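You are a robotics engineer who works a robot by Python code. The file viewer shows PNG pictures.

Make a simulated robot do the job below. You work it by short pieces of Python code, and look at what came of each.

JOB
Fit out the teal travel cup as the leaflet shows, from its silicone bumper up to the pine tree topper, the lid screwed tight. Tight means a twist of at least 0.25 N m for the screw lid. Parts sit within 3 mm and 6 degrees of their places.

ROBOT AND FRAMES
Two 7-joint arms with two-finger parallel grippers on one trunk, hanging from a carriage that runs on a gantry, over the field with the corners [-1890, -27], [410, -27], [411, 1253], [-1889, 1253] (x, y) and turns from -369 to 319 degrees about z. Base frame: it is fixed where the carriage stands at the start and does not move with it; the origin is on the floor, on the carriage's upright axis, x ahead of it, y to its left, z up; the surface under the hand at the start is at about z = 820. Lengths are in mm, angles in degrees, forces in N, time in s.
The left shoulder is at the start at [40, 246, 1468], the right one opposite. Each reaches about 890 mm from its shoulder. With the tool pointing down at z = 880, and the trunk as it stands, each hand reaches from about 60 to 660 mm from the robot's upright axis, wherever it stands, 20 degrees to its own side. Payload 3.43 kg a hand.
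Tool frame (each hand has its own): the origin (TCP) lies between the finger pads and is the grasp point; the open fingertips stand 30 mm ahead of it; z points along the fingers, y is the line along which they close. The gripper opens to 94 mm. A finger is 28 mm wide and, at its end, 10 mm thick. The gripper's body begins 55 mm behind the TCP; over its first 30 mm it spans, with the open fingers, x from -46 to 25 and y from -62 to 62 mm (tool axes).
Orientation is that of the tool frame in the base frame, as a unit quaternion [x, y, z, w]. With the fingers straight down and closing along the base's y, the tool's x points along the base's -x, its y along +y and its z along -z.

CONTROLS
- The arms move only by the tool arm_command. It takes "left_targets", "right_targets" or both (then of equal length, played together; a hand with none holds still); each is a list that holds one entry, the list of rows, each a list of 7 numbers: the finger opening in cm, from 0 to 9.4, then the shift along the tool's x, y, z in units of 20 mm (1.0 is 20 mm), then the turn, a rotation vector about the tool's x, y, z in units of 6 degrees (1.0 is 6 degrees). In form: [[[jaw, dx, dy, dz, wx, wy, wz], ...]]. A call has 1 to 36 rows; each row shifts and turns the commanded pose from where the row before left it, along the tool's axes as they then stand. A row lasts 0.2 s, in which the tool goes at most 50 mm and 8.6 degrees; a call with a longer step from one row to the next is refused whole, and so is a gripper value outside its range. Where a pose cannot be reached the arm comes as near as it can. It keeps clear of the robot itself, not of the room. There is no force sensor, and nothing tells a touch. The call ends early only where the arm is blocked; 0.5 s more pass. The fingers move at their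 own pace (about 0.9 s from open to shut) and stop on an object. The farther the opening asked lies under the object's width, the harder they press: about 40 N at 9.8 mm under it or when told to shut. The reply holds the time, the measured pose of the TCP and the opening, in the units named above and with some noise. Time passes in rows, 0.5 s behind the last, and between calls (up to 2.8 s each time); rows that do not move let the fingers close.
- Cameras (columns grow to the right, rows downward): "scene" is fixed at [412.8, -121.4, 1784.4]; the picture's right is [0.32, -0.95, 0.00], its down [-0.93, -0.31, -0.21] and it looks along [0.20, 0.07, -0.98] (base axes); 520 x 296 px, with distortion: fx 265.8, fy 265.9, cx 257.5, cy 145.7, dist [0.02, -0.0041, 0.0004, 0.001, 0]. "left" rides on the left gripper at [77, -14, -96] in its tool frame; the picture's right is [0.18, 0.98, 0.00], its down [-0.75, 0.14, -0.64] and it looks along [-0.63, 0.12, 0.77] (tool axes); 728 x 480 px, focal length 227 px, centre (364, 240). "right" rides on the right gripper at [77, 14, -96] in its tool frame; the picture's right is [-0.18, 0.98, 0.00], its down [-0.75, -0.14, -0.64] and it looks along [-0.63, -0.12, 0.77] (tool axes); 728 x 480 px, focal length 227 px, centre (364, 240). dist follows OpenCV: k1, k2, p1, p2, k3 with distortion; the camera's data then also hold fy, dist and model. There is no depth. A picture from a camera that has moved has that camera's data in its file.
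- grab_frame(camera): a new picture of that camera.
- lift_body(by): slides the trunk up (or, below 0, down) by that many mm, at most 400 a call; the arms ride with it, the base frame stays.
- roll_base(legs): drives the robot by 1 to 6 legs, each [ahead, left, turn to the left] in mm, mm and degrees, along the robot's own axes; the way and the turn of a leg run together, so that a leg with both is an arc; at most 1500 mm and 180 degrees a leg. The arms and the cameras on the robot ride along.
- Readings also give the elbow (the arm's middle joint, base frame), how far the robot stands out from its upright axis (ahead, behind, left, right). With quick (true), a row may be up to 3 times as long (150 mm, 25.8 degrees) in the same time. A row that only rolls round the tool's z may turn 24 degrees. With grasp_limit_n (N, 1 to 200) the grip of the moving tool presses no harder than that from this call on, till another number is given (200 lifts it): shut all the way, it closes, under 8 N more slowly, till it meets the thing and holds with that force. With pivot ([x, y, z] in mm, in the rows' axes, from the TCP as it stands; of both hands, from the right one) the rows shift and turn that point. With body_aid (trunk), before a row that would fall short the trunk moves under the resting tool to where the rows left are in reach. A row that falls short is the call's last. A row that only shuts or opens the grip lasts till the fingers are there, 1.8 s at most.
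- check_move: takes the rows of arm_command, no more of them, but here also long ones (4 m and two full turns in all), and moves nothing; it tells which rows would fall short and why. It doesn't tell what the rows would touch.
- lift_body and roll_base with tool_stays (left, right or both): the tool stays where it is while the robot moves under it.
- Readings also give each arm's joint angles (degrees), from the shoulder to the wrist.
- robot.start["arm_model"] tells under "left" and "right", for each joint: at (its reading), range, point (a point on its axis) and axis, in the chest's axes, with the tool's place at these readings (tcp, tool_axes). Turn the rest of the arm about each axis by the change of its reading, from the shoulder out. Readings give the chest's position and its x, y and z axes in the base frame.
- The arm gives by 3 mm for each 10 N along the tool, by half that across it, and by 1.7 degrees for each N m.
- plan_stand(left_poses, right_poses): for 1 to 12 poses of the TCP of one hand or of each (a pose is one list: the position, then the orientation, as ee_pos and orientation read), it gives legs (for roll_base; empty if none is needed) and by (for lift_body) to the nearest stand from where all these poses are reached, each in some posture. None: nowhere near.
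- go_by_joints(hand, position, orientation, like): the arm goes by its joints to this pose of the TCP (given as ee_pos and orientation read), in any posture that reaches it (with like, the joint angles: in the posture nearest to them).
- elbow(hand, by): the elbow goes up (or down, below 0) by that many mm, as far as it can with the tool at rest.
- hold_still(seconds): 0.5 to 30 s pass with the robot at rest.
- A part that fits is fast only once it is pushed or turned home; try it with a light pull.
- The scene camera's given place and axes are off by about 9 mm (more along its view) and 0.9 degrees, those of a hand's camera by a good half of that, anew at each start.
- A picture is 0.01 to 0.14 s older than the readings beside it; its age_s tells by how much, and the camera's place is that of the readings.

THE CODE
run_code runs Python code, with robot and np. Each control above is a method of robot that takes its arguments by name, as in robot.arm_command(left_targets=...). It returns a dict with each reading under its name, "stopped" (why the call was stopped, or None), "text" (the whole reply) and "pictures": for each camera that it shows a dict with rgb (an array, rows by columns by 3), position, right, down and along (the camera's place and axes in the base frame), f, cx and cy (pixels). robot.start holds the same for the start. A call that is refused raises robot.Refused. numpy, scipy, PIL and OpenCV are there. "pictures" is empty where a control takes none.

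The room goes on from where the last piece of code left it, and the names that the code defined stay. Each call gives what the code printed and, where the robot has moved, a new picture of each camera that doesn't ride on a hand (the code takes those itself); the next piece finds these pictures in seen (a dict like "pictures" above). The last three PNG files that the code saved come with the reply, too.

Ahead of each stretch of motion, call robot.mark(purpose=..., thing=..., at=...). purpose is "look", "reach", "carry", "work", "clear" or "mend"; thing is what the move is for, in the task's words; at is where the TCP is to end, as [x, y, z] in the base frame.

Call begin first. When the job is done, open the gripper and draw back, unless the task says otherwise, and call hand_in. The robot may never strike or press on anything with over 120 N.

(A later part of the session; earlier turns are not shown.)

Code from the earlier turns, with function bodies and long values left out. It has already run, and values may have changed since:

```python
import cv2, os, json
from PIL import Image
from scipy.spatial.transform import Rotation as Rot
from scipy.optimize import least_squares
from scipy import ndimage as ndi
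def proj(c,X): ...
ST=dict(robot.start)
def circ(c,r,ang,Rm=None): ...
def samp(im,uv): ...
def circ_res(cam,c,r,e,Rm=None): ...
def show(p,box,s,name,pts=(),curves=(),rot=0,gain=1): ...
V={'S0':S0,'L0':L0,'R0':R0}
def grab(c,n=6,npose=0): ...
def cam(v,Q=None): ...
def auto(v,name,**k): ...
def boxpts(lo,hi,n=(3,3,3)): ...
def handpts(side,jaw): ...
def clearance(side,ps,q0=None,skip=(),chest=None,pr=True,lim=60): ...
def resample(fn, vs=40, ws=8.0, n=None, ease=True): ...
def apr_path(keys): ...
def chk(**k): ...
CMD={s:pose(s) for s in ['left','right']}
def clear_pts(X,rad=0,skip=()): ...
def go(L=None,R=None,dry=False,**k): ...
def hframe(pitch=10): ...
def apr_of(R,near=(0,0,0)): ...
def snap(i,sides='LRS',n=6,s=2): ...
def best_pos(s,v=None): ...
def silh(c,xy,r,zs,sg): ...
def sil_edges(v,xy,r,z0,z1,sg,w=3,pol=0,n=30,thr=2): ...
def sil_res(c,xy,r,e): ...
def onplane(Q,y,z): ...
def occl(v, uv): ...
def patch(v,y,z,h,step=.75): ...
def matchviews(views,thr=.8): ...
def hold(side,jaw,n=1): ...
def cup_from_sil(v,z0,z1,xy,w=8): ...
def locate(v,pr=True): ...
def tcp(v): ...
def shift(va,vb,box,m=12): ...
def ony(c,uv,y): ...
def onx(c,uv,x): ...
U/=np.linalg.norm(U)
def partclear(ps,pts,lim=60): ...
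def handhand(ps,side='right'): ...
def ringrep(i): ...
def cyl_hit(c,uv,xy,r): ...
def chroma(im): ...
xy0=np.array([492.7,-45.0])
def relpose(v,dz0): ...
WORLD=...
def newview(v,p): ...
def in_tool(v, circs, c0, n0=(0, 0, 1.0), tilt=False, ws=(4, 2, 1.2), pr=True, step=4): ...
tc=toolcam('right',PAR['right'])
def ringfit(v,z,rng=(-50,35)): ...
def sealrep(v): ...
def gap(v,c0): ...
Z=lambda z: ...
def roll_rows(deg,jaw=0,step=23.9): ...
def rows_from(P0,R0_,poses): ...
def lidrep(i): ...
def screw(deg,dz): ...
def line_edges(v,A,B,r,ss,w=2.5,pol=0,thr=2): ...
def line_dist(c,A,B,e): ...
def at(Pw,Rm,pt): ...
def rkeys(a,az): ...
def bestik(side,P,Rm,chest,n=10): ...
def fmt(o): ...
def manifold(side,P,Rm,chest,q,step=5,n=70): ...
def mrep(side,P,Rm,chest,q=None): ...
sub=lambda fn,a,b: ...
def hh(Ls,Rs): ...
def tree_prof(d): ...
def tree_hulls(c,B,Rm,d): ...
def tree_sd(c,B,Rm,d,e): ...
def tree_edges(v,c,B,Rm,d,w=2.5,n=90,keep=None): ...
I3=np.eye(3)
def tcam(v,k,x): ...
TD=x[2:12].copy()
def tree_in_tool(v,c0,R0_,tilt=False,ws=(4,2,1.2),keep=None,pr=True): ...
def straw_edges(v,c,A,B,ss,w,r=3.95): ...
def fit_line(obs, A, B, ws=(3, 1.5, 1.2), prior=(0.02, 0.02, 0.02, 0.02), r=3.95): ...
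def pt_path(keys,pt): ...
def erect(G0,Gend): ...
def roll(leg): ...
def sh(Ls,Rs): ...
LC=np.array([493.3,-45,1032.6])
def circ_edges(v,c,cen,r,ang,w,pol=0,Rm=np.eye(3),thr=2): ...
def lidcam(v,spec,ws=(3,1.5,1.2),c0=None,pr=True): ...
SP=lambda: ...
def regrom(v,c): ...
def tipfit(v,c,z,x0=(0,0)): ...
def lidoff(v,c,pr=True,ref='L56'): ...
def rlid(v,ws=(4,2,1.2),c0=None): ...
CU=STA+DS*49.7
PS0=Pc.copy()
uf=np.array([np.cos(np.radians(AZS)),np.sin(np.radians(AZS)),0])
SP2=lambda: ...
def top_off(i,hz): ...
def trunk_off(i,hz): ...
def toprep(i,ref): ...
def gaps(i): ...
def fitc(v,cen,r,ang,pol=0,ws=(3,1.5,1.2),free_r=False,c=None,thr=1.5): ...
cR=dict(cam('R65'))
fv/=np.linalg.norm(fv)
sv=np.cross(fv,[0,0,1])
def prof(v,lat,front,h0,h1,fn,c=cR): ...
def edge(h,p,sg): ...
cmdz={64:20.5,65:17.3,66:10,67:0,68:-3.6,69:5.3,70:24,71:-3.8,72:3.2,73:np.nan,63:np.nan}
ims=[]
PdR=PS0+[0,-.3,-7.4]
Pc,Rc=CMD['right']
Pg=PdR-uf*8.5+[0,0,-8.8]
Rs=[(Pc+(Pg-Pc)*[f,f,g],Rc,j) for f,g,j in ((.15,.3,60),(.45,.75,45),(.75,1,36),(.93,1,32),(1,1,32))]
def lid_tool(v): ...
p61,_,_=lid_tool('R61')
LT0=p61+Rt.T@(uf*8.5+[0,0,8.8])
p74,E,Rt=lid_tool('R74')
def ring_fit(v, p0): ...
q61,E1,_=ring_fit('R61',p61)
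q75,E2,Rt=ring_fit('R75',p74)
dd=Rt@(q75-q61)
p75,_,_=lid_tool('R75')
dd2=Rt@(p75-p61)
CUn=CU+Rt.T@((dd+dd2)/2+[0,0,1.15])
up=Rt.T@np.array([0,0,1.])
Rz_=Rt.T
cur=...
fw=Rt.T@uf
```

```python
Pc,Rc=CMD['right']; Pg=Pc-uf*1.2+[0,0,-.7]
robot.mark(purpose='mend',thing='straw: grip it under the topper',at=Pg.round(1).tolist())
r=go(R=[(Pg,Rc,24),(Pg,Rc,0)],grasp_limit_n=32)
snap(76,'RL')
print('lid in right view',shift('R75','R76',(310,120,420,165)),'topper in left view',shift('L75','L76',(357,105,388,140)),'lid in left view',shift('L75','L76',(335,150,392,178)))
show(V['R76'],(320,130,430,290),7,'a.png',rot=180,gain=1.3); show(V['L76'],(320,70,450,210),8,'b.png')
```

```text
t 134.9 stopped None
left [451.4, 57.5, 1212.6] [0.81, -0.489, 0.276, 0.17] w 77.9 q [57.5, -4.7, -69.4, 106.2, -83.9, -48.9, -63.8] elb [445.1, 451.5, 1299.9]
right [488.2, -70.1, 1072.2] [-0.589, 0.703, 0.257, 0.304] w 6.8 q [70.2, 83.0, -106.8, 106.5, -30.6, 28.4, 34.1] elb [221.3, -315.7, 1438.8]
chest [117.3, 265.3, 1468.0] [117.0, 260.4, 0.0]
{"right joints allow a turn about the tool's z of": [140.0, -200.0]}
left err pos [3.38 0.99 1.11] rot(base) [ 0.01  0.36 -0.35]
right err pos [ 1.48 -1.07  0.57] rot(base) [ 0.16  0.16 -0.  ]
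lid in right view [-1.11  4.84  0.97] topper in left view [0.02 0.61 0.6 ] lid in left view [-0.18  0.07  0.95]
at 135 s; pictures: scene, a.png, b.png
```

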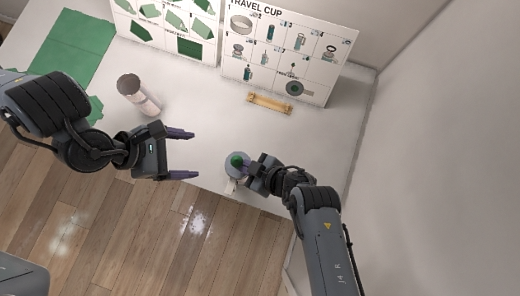

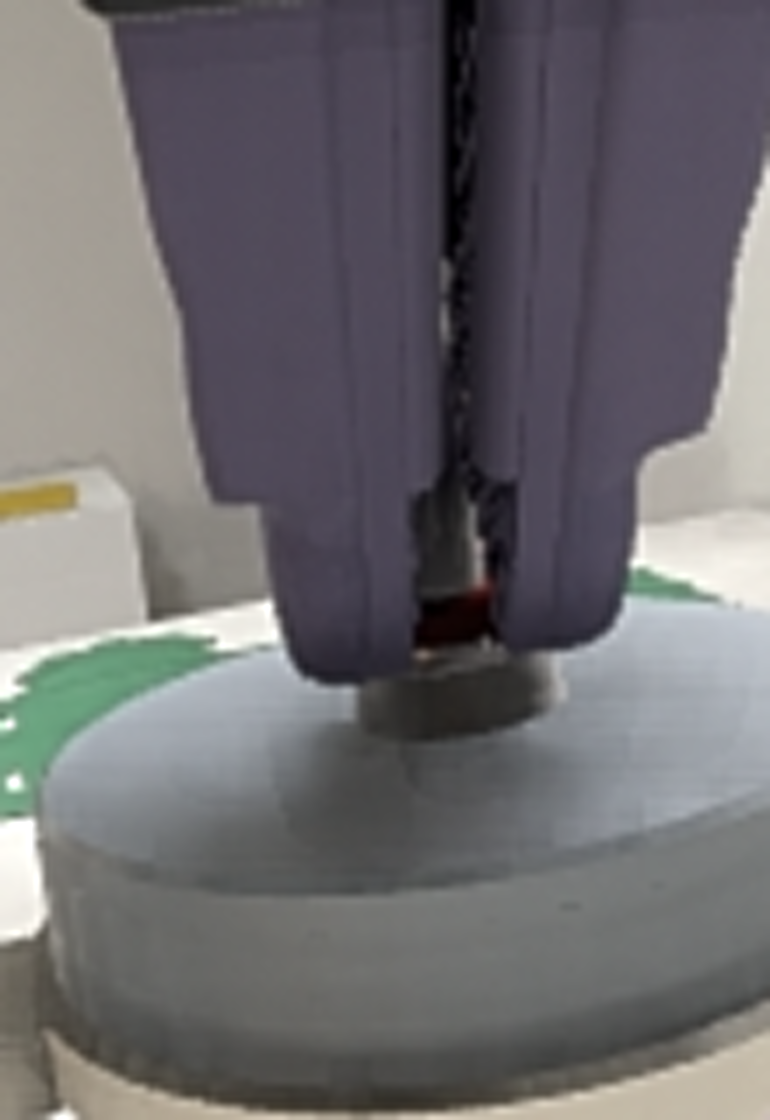

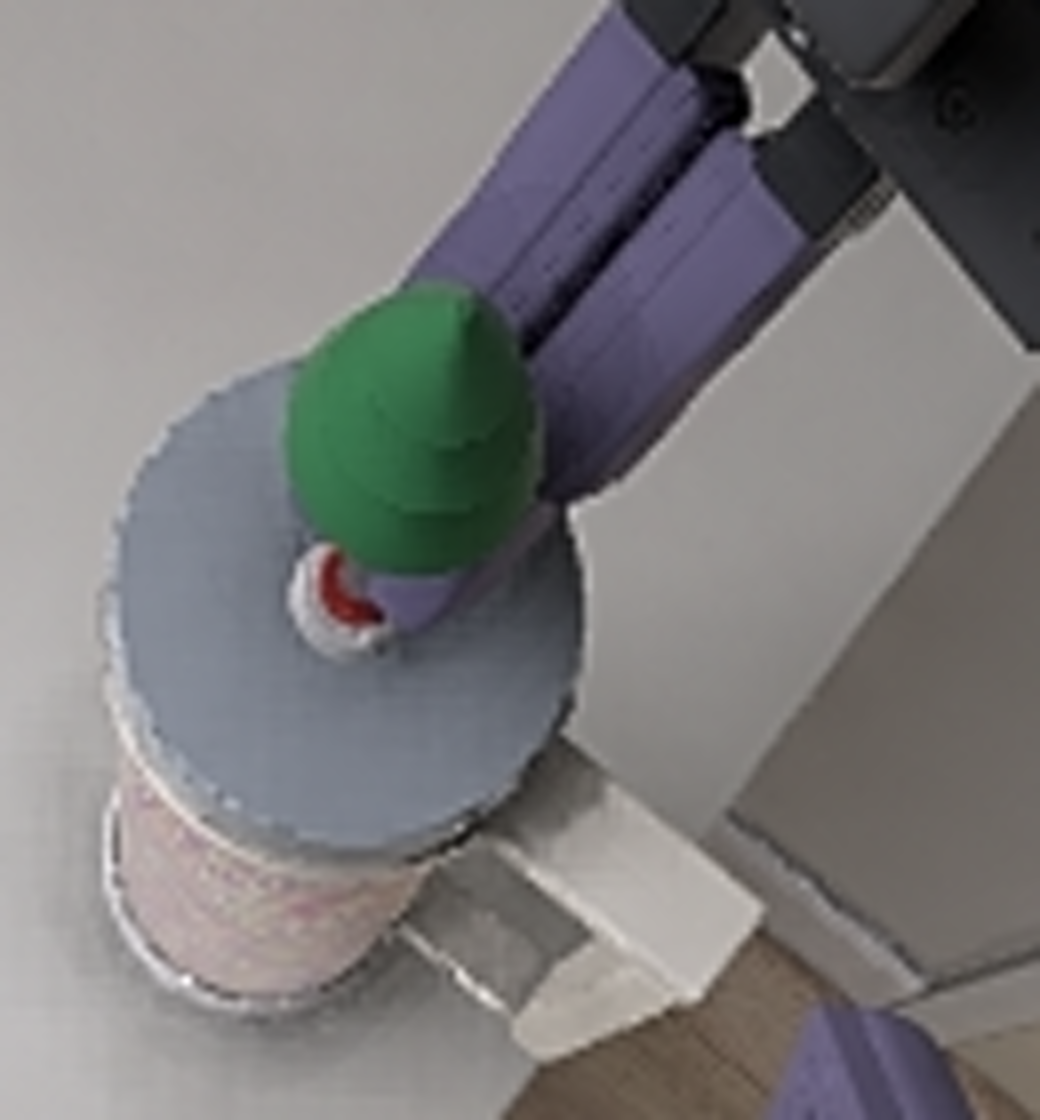

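```python
Pc,Rc=CMD['right']; PR1=Pc.copy()
robot.mark(purpose='work',thing='straw: light pull',at=(Pc+[0,0,3]).round(1).tolist())
r=go(R=[(Pc+[0.3,0,1.5],Rc,0),(Pc+[0.5,0,3],Rc,0)])
snap(77,'RL')
def pullrep(i,ref):
    print('lid in right view',shift(f'R{ref}',f'R{i}',(310,120,420,165),m=10),'grommet',shift(f'R{ref}',f'R{i}',(346,180,384,194),m=10),'lid in left view',shift(f'L{ref}',f'L{i}',(335,150,392,178)),'handle',shift(f'L{ref}',f'L{i}',(385,165,420,200)),'bumper',shift(f'L{ref}',f'L{i}',(332,178,368,199)),'bg',shift(f'L{ref}',f'L{i}',(205,45,280,128)))
    show(V[f'R{ref}'],(320,130,430,250),7,'a.png',rot=180,gain=1.3); a_=np.array(Image.open('a.png')); show(V[f'R{i}'],(320,130,430,250),7,'a.png',rot=180,gain=1.3); Image.fromarray(np.hstack([a_,np.array(Image.open('a.png'))])).save('a.png')
    show(V[f'L{i}'],(320,70,450,210),6,'b.png')
pullrep(77,76)
```

```text
t 135.6 stopped None
left [451.4, 57.5, 1212.6] [0.81, -0.489, 0.276, 0.17] w 77.9 q [57.5, -4.7, -69.4, 106.2, -83.9, -48.9, -63.8] elb [445.1, 451.5, 1299.9]
right [488.4, -69.5, 1076.0] [-0.588, 0.704, 0.256, 0.305] w 6.7 q [70.4, 83.2, -106.5, 106.7, -31.0, 28.4, 34.3] elb [221.3, -314.3, 1436.4]
chest [117.3, 265.2, 1468.0] [117.0, 260.4, 0.0]
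{"right joints allow a turn about the tool's z of": [140.0, -200.0]}
left err pos [3.38 0.99 1.11] rot(base) [ 0.01  0.36 -0.35]
right err pos [ 1.18 -0.47  1.37] rot(base) [ 0.15  0.08 -0.22]
lid in right view [ 0.54 -6.21  0.98] grommet [ 0.38 -4.83  0.89] lid in left view [-0.04 -0.04  0.98] handle [-0.04  0.03  1.  ] bumper [0.01 0.   0.99] bg [-0.01 -0.01  1.  ]
at 136 s; pictures: scene, a.png, b.png
```

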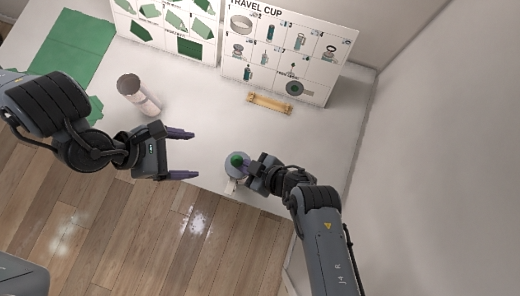

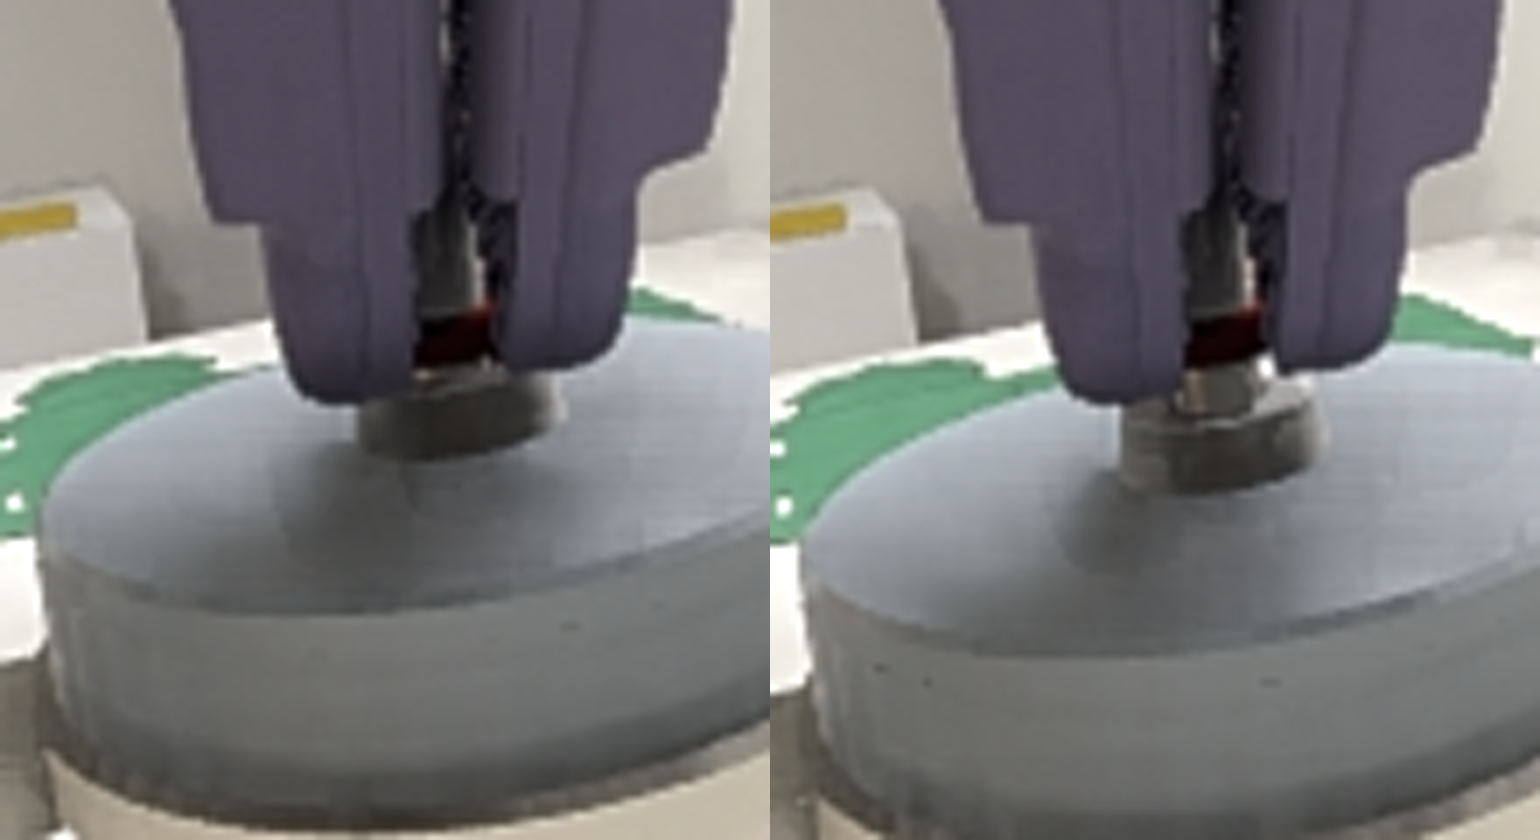

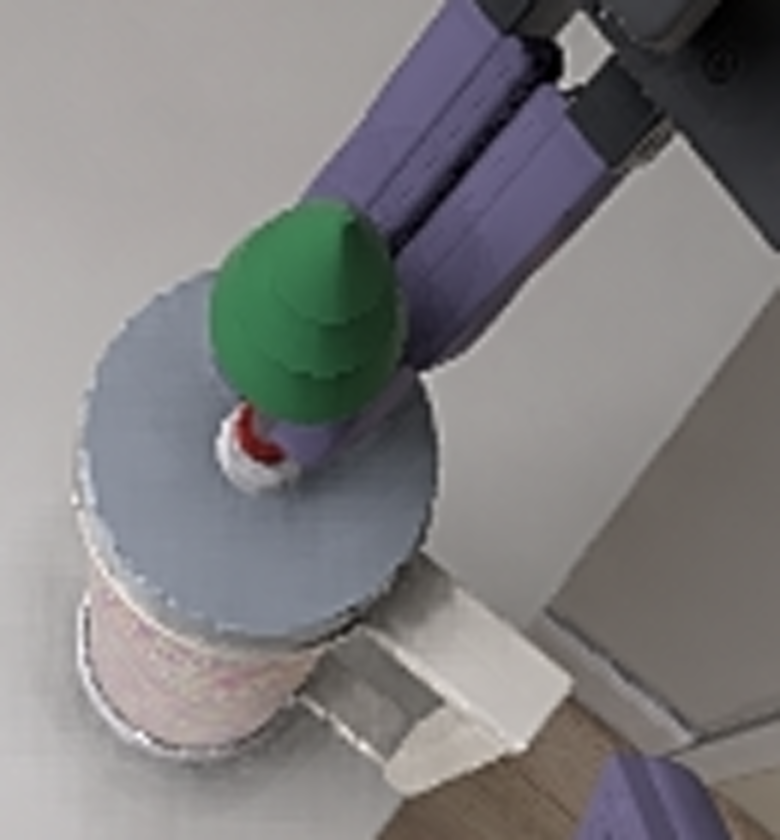

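```python
Pc,Rc=CMD['right']; XR=PR1+[.5,0,0]
Rs=[(XR+[0,0,h]+uf*g,Rc,0) for h,g in ((12,0),(28,0),(41,0),(45,0),(45,0),(38,0),(24,0),(11,0),(4,0),(0,0),(-3,.3),(-6.4,.8),(-6.4,.8))]
m=hh([(CMD['left'][0],CMD['left'][1],78)]*len(Rs),[(a,b,7) for a,b,_ in Rs])
robot.mark(purpose='mend',thing='straw: lift clear and press home again',at=Rs[-1][0].round(1).tolist())
if m>30: r=go(R=Rs)
snap(78,'RL'); pullrep(78,76)
```

```text
hand-hand 74.9 @ 3
t 138.3 stopped None
left [451.7, 57.0, 1212.7] [0.81, -0.488, 0.277, 0.17] w 77.9 q [57.5, -4.6, -69.5, 106.2, -83.8, -48.9, -63.9] elb [445.1, 451.5, 1299.9]
right [490.4, -69.7, 1071.6] [-0.59, 0.702, 0.257, 0.306] w 6.7 q [68.1, 82.6, -104.9, 105.9, -30.4, 28.7, 33.8] elb [220.8, -314.5, 1434.7]
chest [117.6, 264.8, 1468.3] [117.0, 260.4, -0.1]
{"right joints allow a turn about the tool's z of": [140.0, -210.0]}
left err pos [3.68 0.49 1.21] rot(base) [-0.08  0.29 -0.23]
right err pos [ 3.04 -1.46  6.37] rot(base) [ 0.29 -0.06  0.08]
lid in right view [1.68 2.27 0.98] grommet [1.09 0.64 0.95] lid in left view [-1.13 -0.11  0.95] handle [-0.77 -0.01  0.98] bumper [-0.47  0.37  0.89] bg [-0.2   0.6   0.97]
at 138 s; pictures: scene, a.png, b.png
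```

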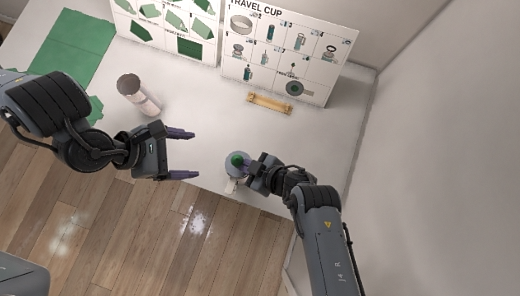

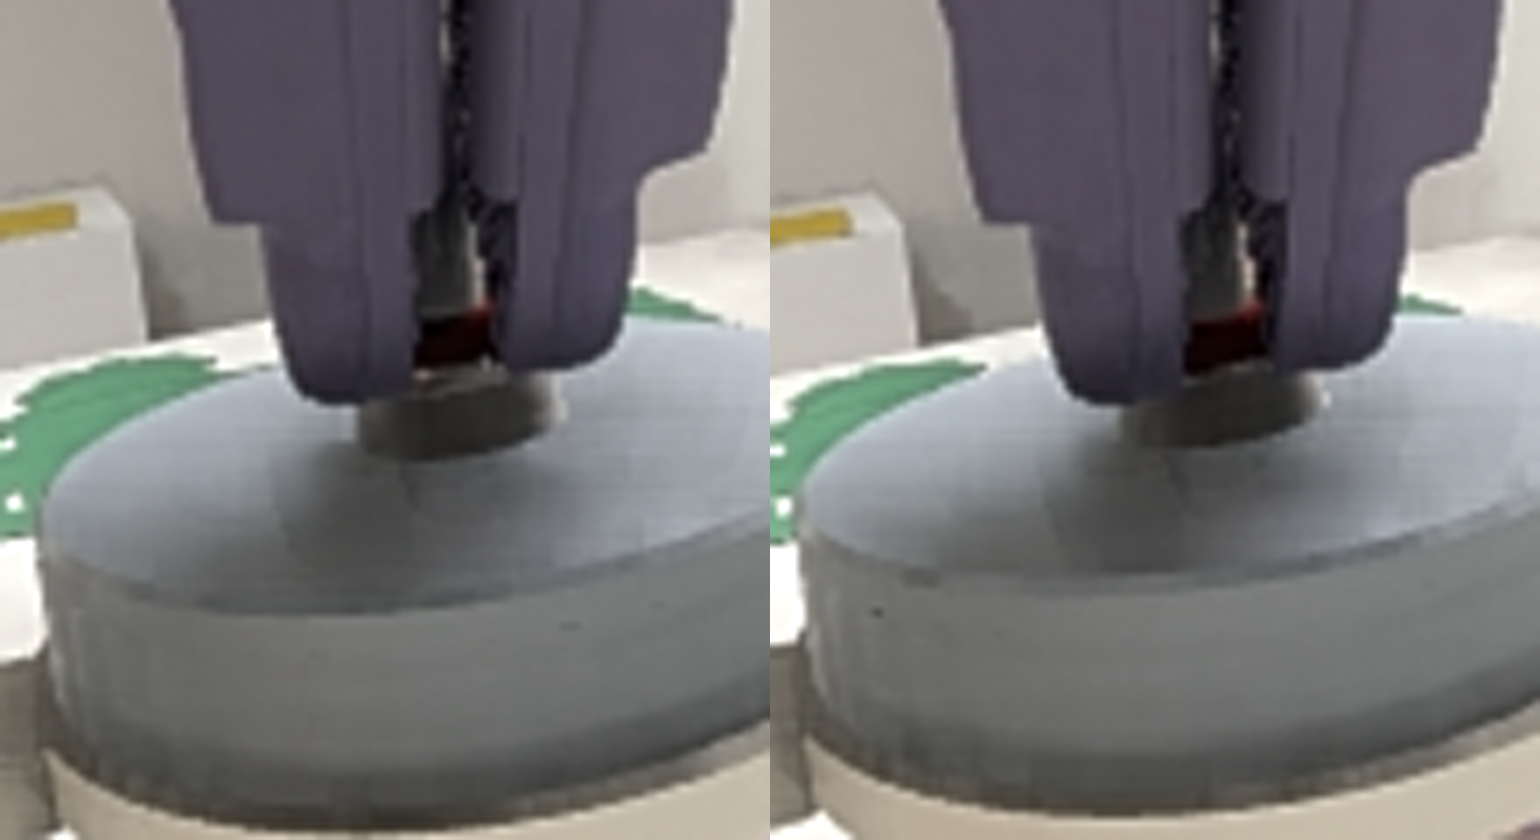

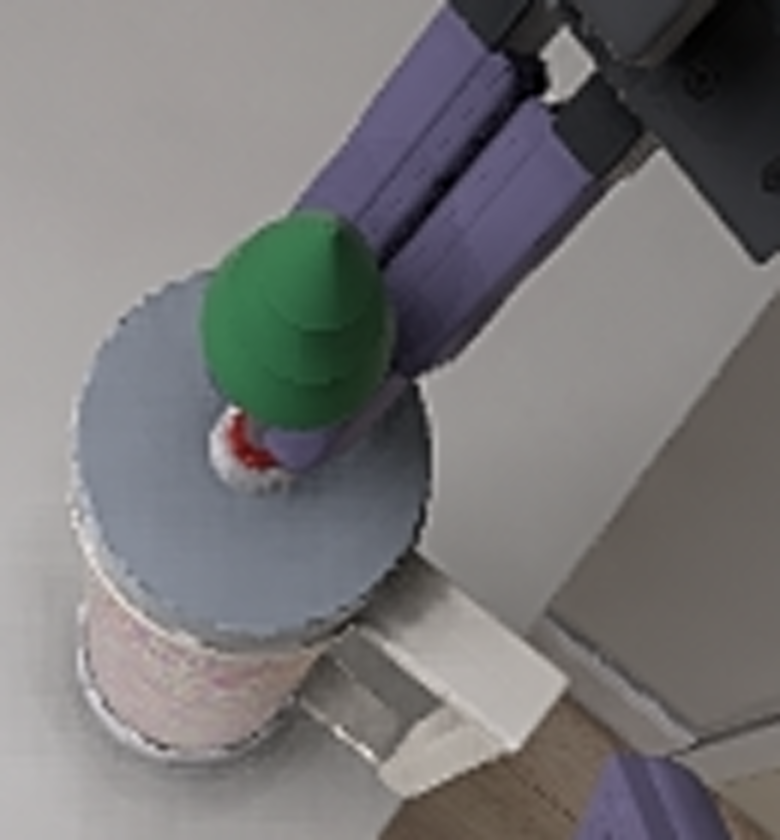

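```python
Pc,Rc=CMD['right']
Rs=[(XR+[0,0,h]+uf*g,Rc,0) for h,g in ((-3.8,.4),(-1.5,0),(0,0),(1.3,0))]
robot.mark(purpose='work',thing='straw: light pull',at=Rs[-1][0].round(1).tolist())
r=go(R=Rs)
snap(79,'RL'); pullrep(79,78); print('against the free state'); print('lid in left view',shift('L77','L79',(335,150,392,178)),'bumper',shift('L77','L79',(332,178,368,199)),'bg',shift('L77','L79',(205,45,280,128)),'right view vs resting',shift('R76','R79',(346,180,384,194),m=10),shift('R76','R79',(310,120,420,165),m=10))
```

```text
t 139.2 stopped None
left [451.3, 58.0, 1212.4] [0.81, -0.488, 0.276, 0.17] w 77.9 q [57.5, -4.7, -69.4, 106.2, -84.0, -48.8, -63.8] elb [445.1, 451.5, 1299.9]
right [488.6, -69.8, 1070.7] [-0.588, 0.704, 0.257, 0.306] w 6.7 q [68.2, 82.9, -104.7, 106.3, -30.8, 28.4, 34.0] elb [222.5, -312.2, 1430.7]
chest [117.2, 265.4, 1467.7] [117.1, 260.5, 0.0]
{"right joints allow a turn about the tool's z of": [140.0, -200.0]}
left err pos [3.28 1.49 0.91] rot(base) [-0.02  0.38 -0.25]
right err pos [ 1.38 -0.77 -2.23] rot(base) [ 0.3   0.06 -0.21]
lid in right view [-0.35 -0.12  0.99] grommet [-0.06 -0.01  1.  ] lid in left view [ 0.95 -0.3   0.93] handle [ 0.69 -0.33  0.97] bumper [ 0.58 -0.76  0.86] bg [ 0.11 -0.8   0.98]
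against the free state
lid in left view [-0.09 -0.41  0.93] bumper [ 0.84 -0.06  0.87] bg [-0.05 -0.13  0.99] right view vs resting [1.01 0.61 0.94] [1.31 2.15 0.99]
at 139 s; pictures: scene, a.png, b.png
```

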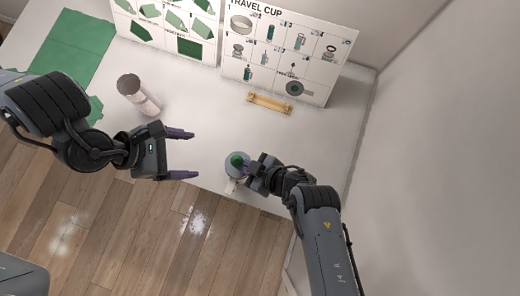

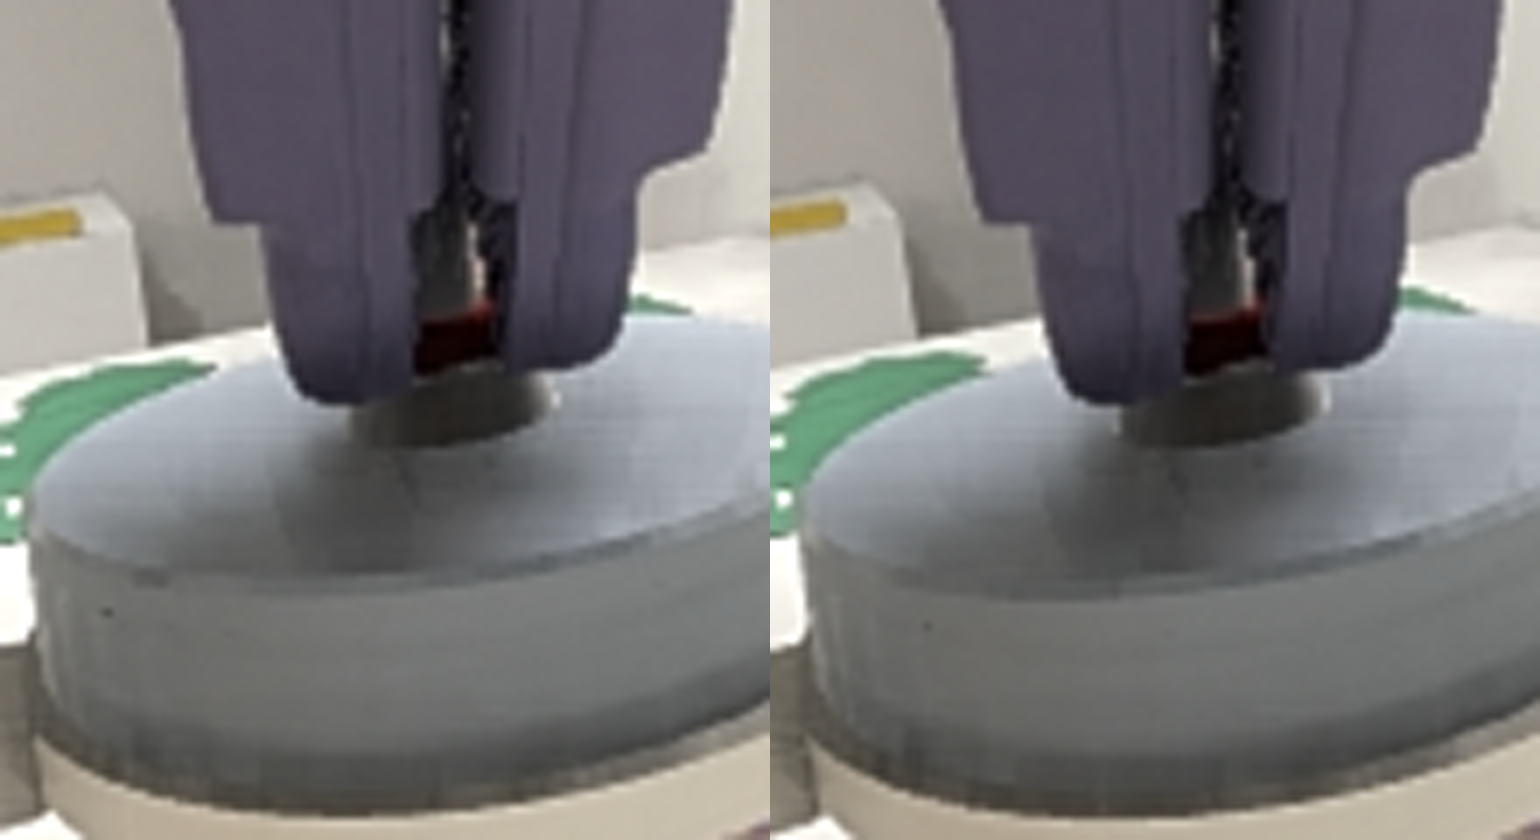

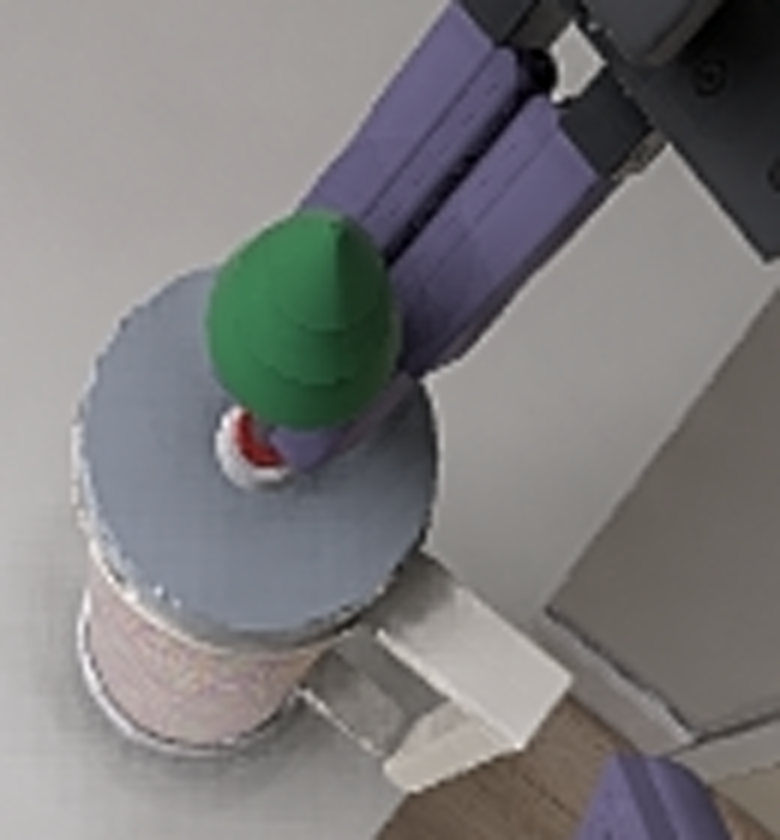

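```python
Pc,Rc=CMD['right']; Pd=XR+[0,0,-2.0]; WORLD.pop('topper')
Rs=[(XR+[0,0,-.5],Rc,0),(Pd,Rc,0),(Pd,Rc,0),(Pd,Rc,40)]+[(Pd-uf*d+[0,0,h],Rc,j) for d,h,j in ((8,0,50),(28,3,62),(54,10,74),(78,18,80),(92,24,80),(96,26,80))]
qs=clearance('right',Rs[3:],lim=70); print(mrep('right',*Rs[-1][:2],np.array(ST['chest position']),qs[-1][0]))
robot.mark(purpose='clear',thing='straw',at=Rs[-1][0].round(1).tolist())
if min(el[1] for q,e,el in qs)>-335:
    r=go(R=Rs); print(ST['stands out'])
    snap(80,'RLS')
```

```text
right hand-neck 6@0; hand-grom 13@0; hand-straw 13@0; hand-cup 20@0; hand-stub 20@1; hand-bar 37@1; arm-wall 48@6
n52 m42 q[71, 90, -103, 98, -42, 40, 23] elbY -320..-288 j5y -333
t 142.8 stopped None
left [451.4, 57.7, 1212.5] [0.81, -0.488, 0.276, 0.17] w 77.9 q [57.5, -4.7, -69.4, 106.2, -83.9, -48.9, -63.8] elb [445.1, 451.5, 1299.9]
right [470.4, -164.3, 1094.8] [-0.588, 0.704, 0.257, 0.305] w 79.8 q [69.2, 89.8, -101.3, 98.4, -41.7, 39.8, 23.0] elb [186.2, -320.9, 1449.5]
chest [117.3, 265.3, 1468.0] [117.0, 260.4, 0.0]
{"right joints allow a turn about the tool's z of": [140.0, -190.0]}
left err pos [3.38 1.19 1.01] rot(base) [-0.02  0.38 -0.25]
right err pos [-0.15 -0.73 -0.83] rot(base) [ 0.23  0.14 -0.18]
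[410.0, 94.0, 308.0, 642.0]
at 143 s; pictures: scene, a.png, b.png, c.png
```

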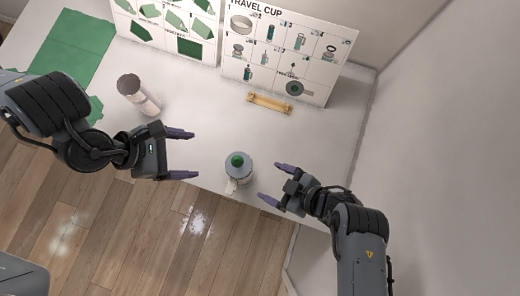

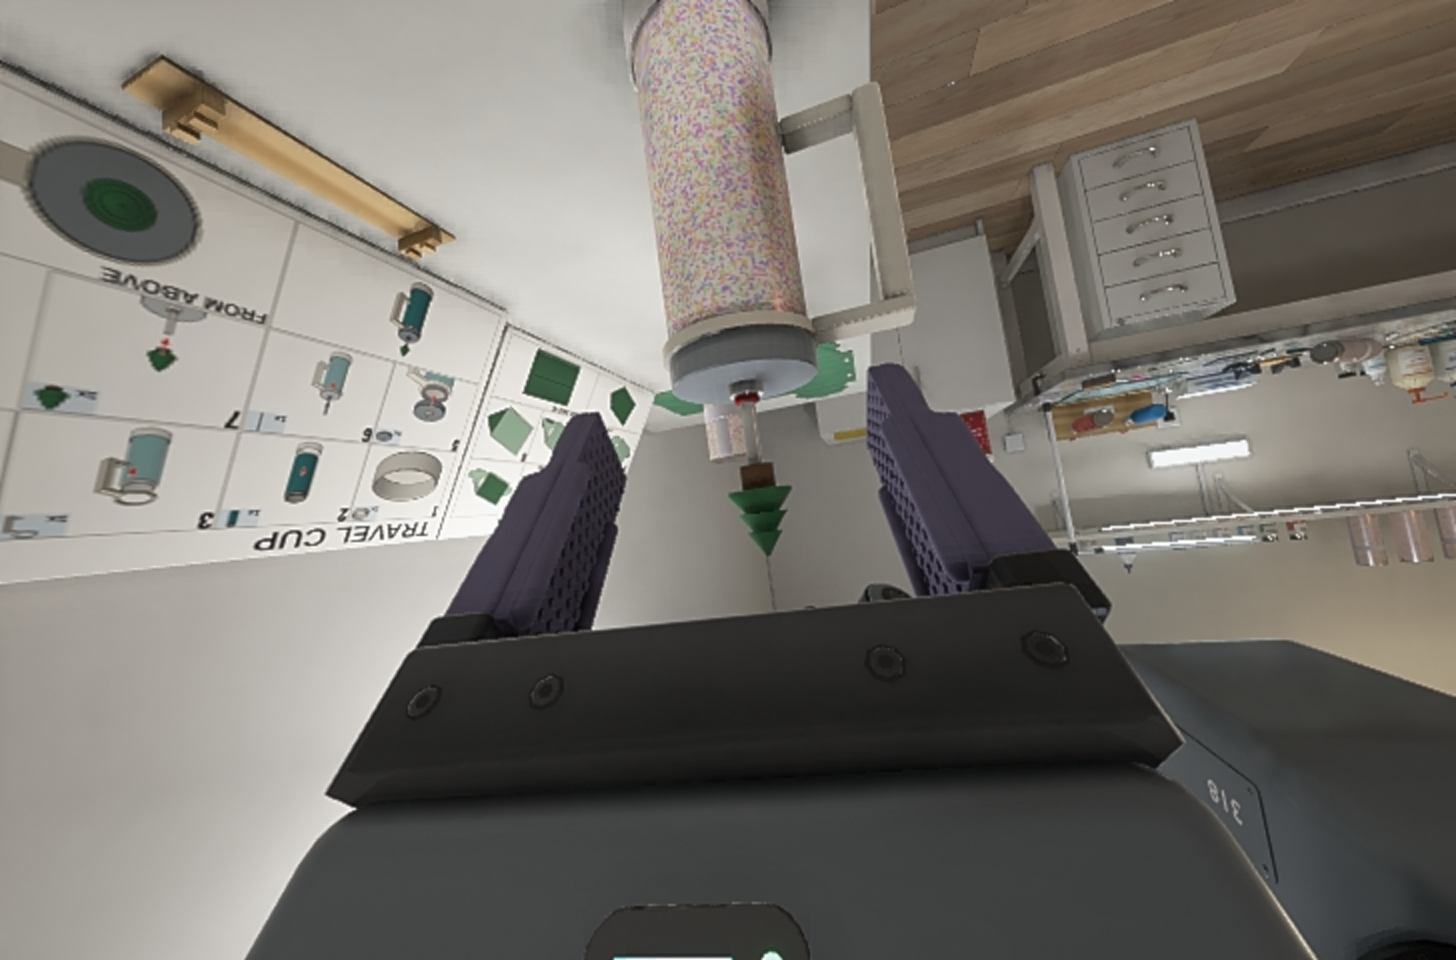

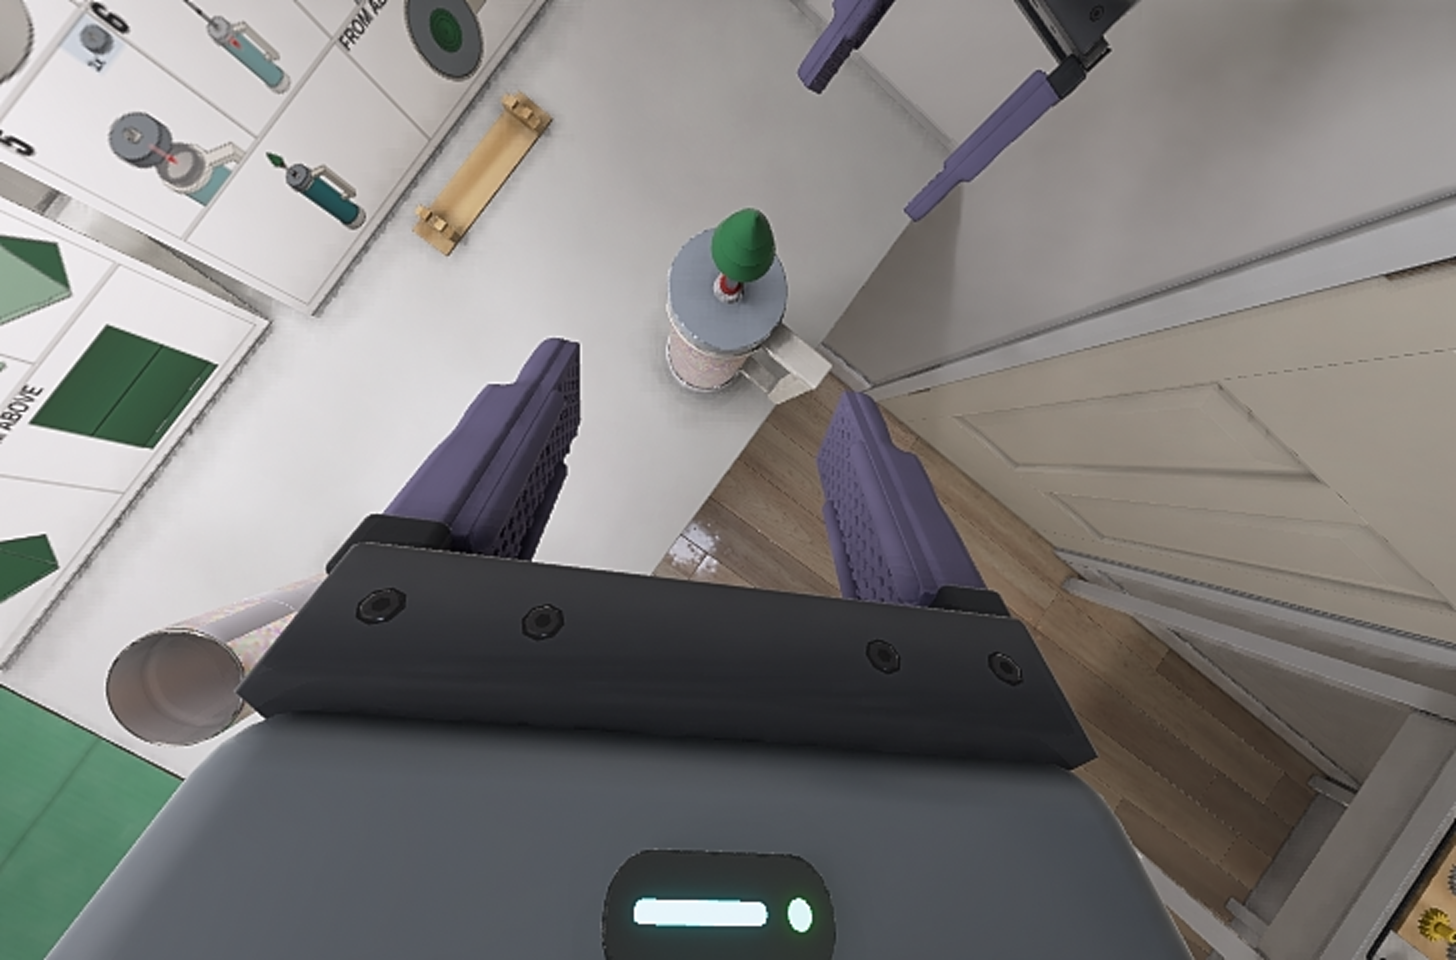

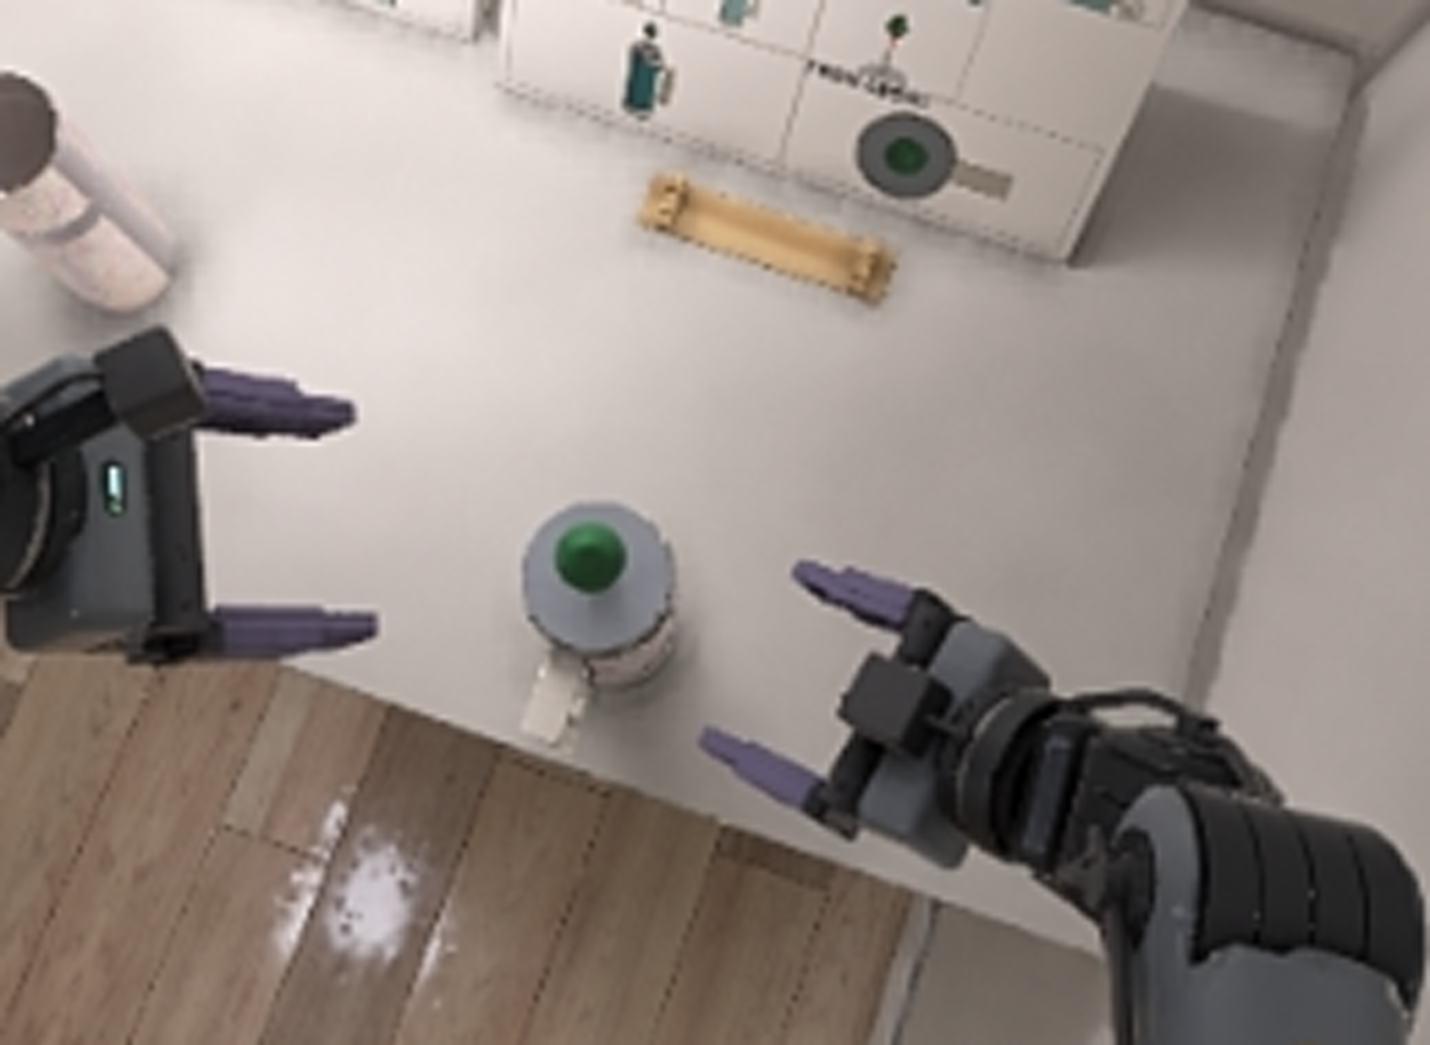

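```python
newview('R81',grab('right',12))
v='R81'; xr,Er=rlid(v,c0=[493.3,-46.5,1033]); c=dict(cam(v)); c['t']=c['t']+LC-xr
fv=(c['t']-LC)*[1,1,0]; fv/=np.linalg.norm(fv); sv=np.cross(fv,[0,0,1])
gb=edge(*prof(v,np.arange(-5,5.1,1),lambda k:np.sqrt(9.14**2-k*k),-2.5,2.5,lambda s:s[:,2]-s[:,0],c=c),-1)
tb=edge(*prof(v,np.r_[-7:-4.9:.5,5:7.1:.5],lambda k:np.sqrt(8.58**2-k*k),41,48,lambda s:s.mean(1),c=c),-1)
print('trunk bottom over the lid %.2f (home 44.2, resting loose 45.35)'%(tb-gb))
x=np.r_[LC[:2],LC[2]+44.2,0,0]
BR=lambda x:(x[:3],Rot.from_rotvec(np.radians([x[3],x[4],0])).as_matrix())
def fit_tree(v,c):
    x=np.array([0,44.5,0.]); f_=(c['t']-LC)*[1,1,0]; f_/=np.linalg.norm(f_); s_=np.cross(f_,[0,0,1])
    BR=lambda x:(LC+s_*x[0]+[0,0,x[1]],Rot.from_rotvec(f_*np.radians(x[2])).as_matrix())
    for w in (2.5,1.3,1.2):
        e,_=tree_edges(v,c,*BR(x),TD,w,n=150); x=least_squares(lambda x:tree_sd(c,*BR(x),TD,e),x,loss='cauchy',f_scale=.3).x
    return x
print('topper side offset, height, tilt',fit_tree(v,c),'; when loose',fit_tree('R73',cR))
show(V[v],(290,0,480,290),4.5,'a.png',rot=180,gain=1.25)
show(V[v],(352,182,392,216),14,'b.png',rot=180,gain=1.3); b_=np.array(Image.open('b.png')); show(V['R73'],(352,178,392,212),14,'b.png',rot=180,gain=1.3); Image.fromarray(np.hstack([b_,np.array(Image.open('b.png'))])).save('b.png')
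for nm,box in [('tumbler',(112,70,165,118)),('rest',(243,88,296,117)),('box blank',(10,12,118,70)),('leaflet',(230,20,350,85))]: print(nm,shift('S0','S80',box))
show(V['S0'],(0,0,520,296),1.5,'c.png'); c_=np.array(Image.open('c.png')); show(V['S80'],(0,0,520,296),1.5,'c.png'); Image.fromarray(np.vstack([c_,np.array(Image.open('c.png'))])).save('c.png')
```

```text
R81 lid [ 493.68  -47.7  1034.25] 0.27
trunk bottom over the lid 43.25 (home 44.2, resting loose 45.35)
topper side offset, height, tilt [ 0.46 43.35  0.1 ] ; when loose [-0.49 45.48  0.11]
tumbler [5.83 4.12 0.22]
rest [-0.08 -0.11  0.83]
Traceback (most recent call last):
  File "code152", line 18, in <module>
    for nm,box in [('tumbler',(112,70,165,118)),('rest',(243,88,296,117)),('box blank',(10,12,118,70)),('leaflet',(230,20,350,85))]: print(nm,shift('S0','S80',box))
                                                                                                                                              ~~~~~^^^^^^^^^^^^^^^^
  File "code36", line 8, in shift
    M=cv2.matchTemplate(I,T,cv2.TM_CCOEFF_NORMED); _,mx,_,(j,i)=cv2.minMaxLoc(M)
cv2.error: OpenCV(4.12.0) /io/opencv/modules/imgproc/src/templmatch.cpp:1179: error: (-215:Assertion failed) _img.size().height <= _templ.size().height && _img.size().width <= _templ.size().width in function 'matchTemplate'
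at 143 s; pictures: a.png, b.png
```

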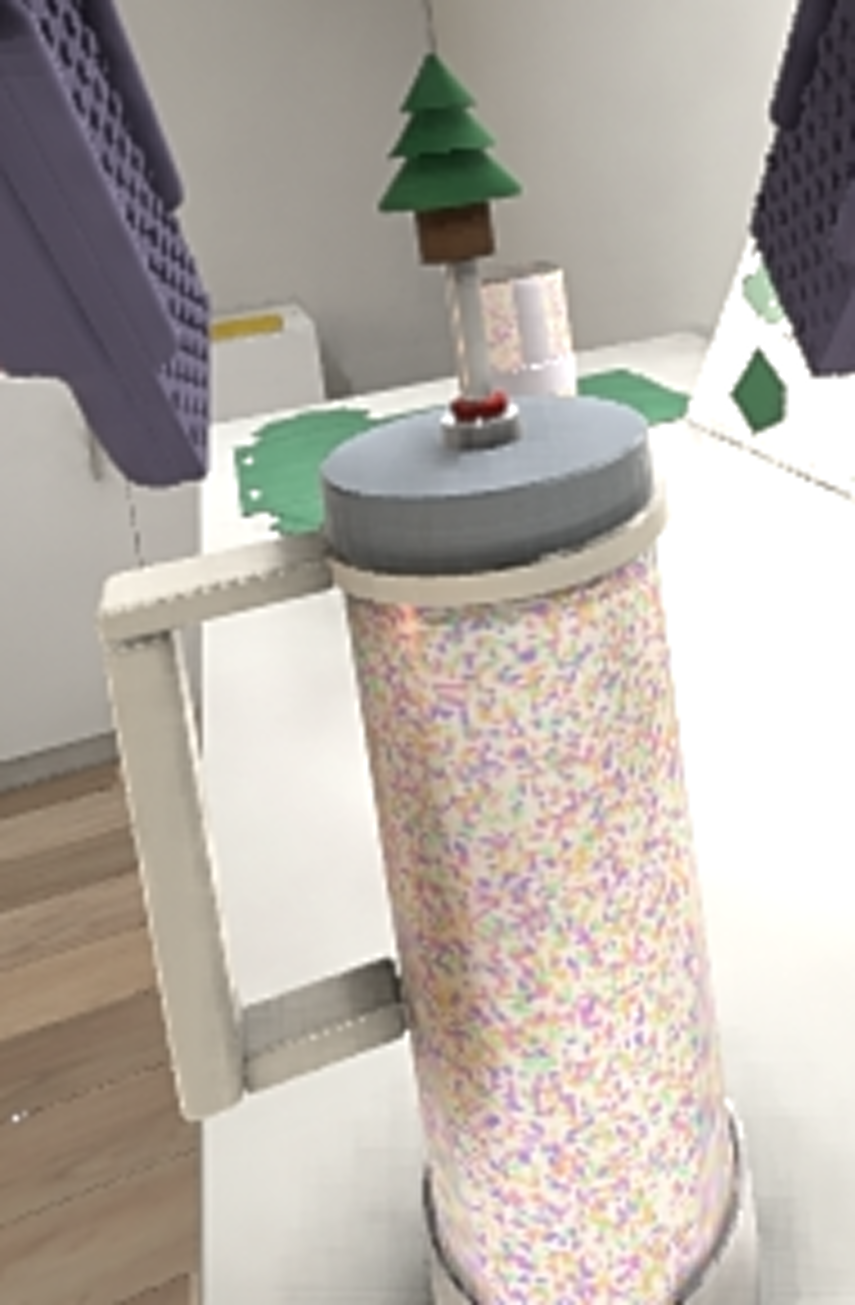

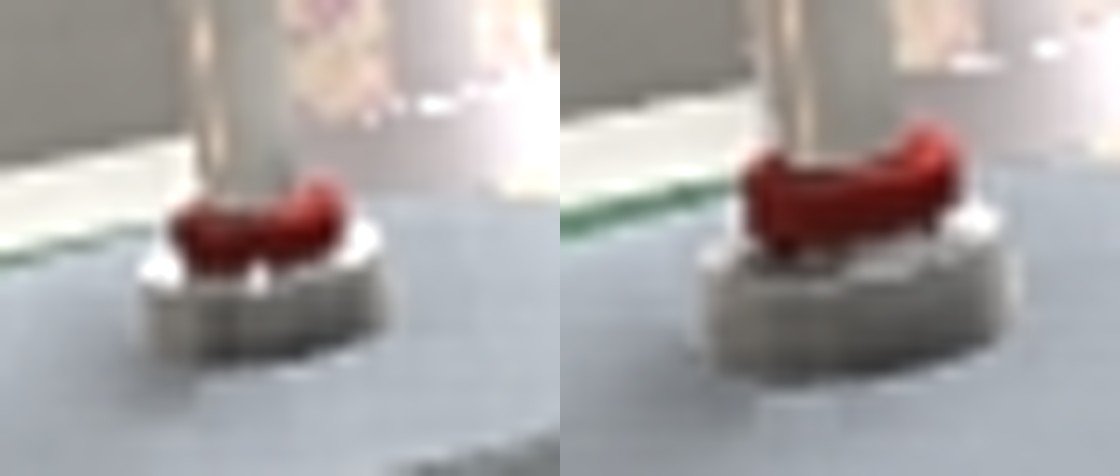

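```python
for ref in ('S0','S1','S2','S5','S14','S45'):
    print(ref,'tumbler',shift(ref,'S80',(116,72,163,118),m=5),'box blank',shift(ref,'S80',(16,16,112,66),m=5),'leaflet',shift(ref,'S80',(230,20,350,85),m=5))
# handle ring: height of its stub against the cup's pattern, pressed (R21) and let go (R22)
for v,dz in [('R18',0),('R19',.5),('R20',3),('R21',0)]: print(v,*relpose(v,dz))
c21=cam('R21'); c22=cam('R22'); xy0=np.array([492.7,-45.0])
def unwrap(v,c,th,zz):
    T,Z=np.meshgrid(np.radians(th),zz); X=np.stack([xy0[0]+37.36*np.cos(T),xy0[1]+37.36*np.sin(T),Z],-1).reshape(-1,3)
    return samp(V[v]['f32'],proj(c,X)[None])[0].reshape(len(zz),len(th),3)
th=np.arange(180,262,.2); zz=np.arange(945,898,-.125)
U=[unwrap(v,cam(v),th,zz) for v in ('R17','R21','R22')]
for u_ in (U[0],U[2]):
    a_=chroma(U[1])[60:200,120:330]; M=cv2.matchTemplate(chroma(u_)[30:230,90:360],a_,cv2.TM_CCOEFF_NORMED); _,mx,_,(j,i)=cv2.minMaxLoc(M); print('pattern shift vs R21: deg',(j-30)*.2,'z',-(i-30)*.125,round(mx,2))
Image.fromarray(np.clip(np.hstack(U)*1.4,0,255).astype(np.uint8)).save('a.png')
show(V['S0'],(0,0,520,296),1.5,'b.png'); c_=np.array(Image.open('b.png')); show(V['S80'],(0,0,520,296),1.5,'b.png'); Image.fromarray(np.vstack([c_,np.array(Image.open('b.png'))])).save('b.png')
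```

```text
S0 tumbler [0.94 1.55 0.31] box blank [-1.26 -0.31  0.68] leaflet [ 0.   -0.    0.95]
S1 tumbler [-0.04  0.01  0.96] box blank [-1.92  4.07  0.74] leaflet [0.01 0.05 0.61]
S2 tumbler [ 0.13 -0.22  0.9 ] box blank [-0.17 -0.14  0.85] leaflet [ 0.01 -0.    0.99]
S5 tumbler [-0.07 -0.04  0.97] box blank [-0.01  0.02  1.  ] leaflet [ 0.01 -0.    0.99]
S14 tumbler [-0.05 -0.01  0.98] box blank [0.   0.02 1.  ] leaflet [ 0.01 -0.    0.99]
S45 tumbler [-0.04 -0.02  0.98] box blank [-0.    0.02  1.  ] leaflet [ 0.01 -0.    0.98]
Traceback (most recent call last):
  File "code153", line 4, in <module>
    for v,dz in [('R18',0),('R19',.5),('R20',3),('R21',0)]: print(v,*relpose(v,dz))
                                                                     ~~~~~~~^^^^^^
  File "code52", line 12, in relpose
    x=np.array([0,0,dz0,0,0,0.]); P0,Rt0=tcp(ref); ctr=P0+Rt0@RING
                                         ~~~^^^^^
  File "code34", line 12, in tcp
    P,Rm=TCP[v]; x=PAR['n'+v]; dR=Rot.from_rotvec(np.radians(x[3:])).as_matrix(); c=corr(C0[v],PAR[SIDE[v[0]]])['t']
         ~~~^^^
KeyError: 'S45'
at 143 s; pictures: none, as the robot has not moved
```

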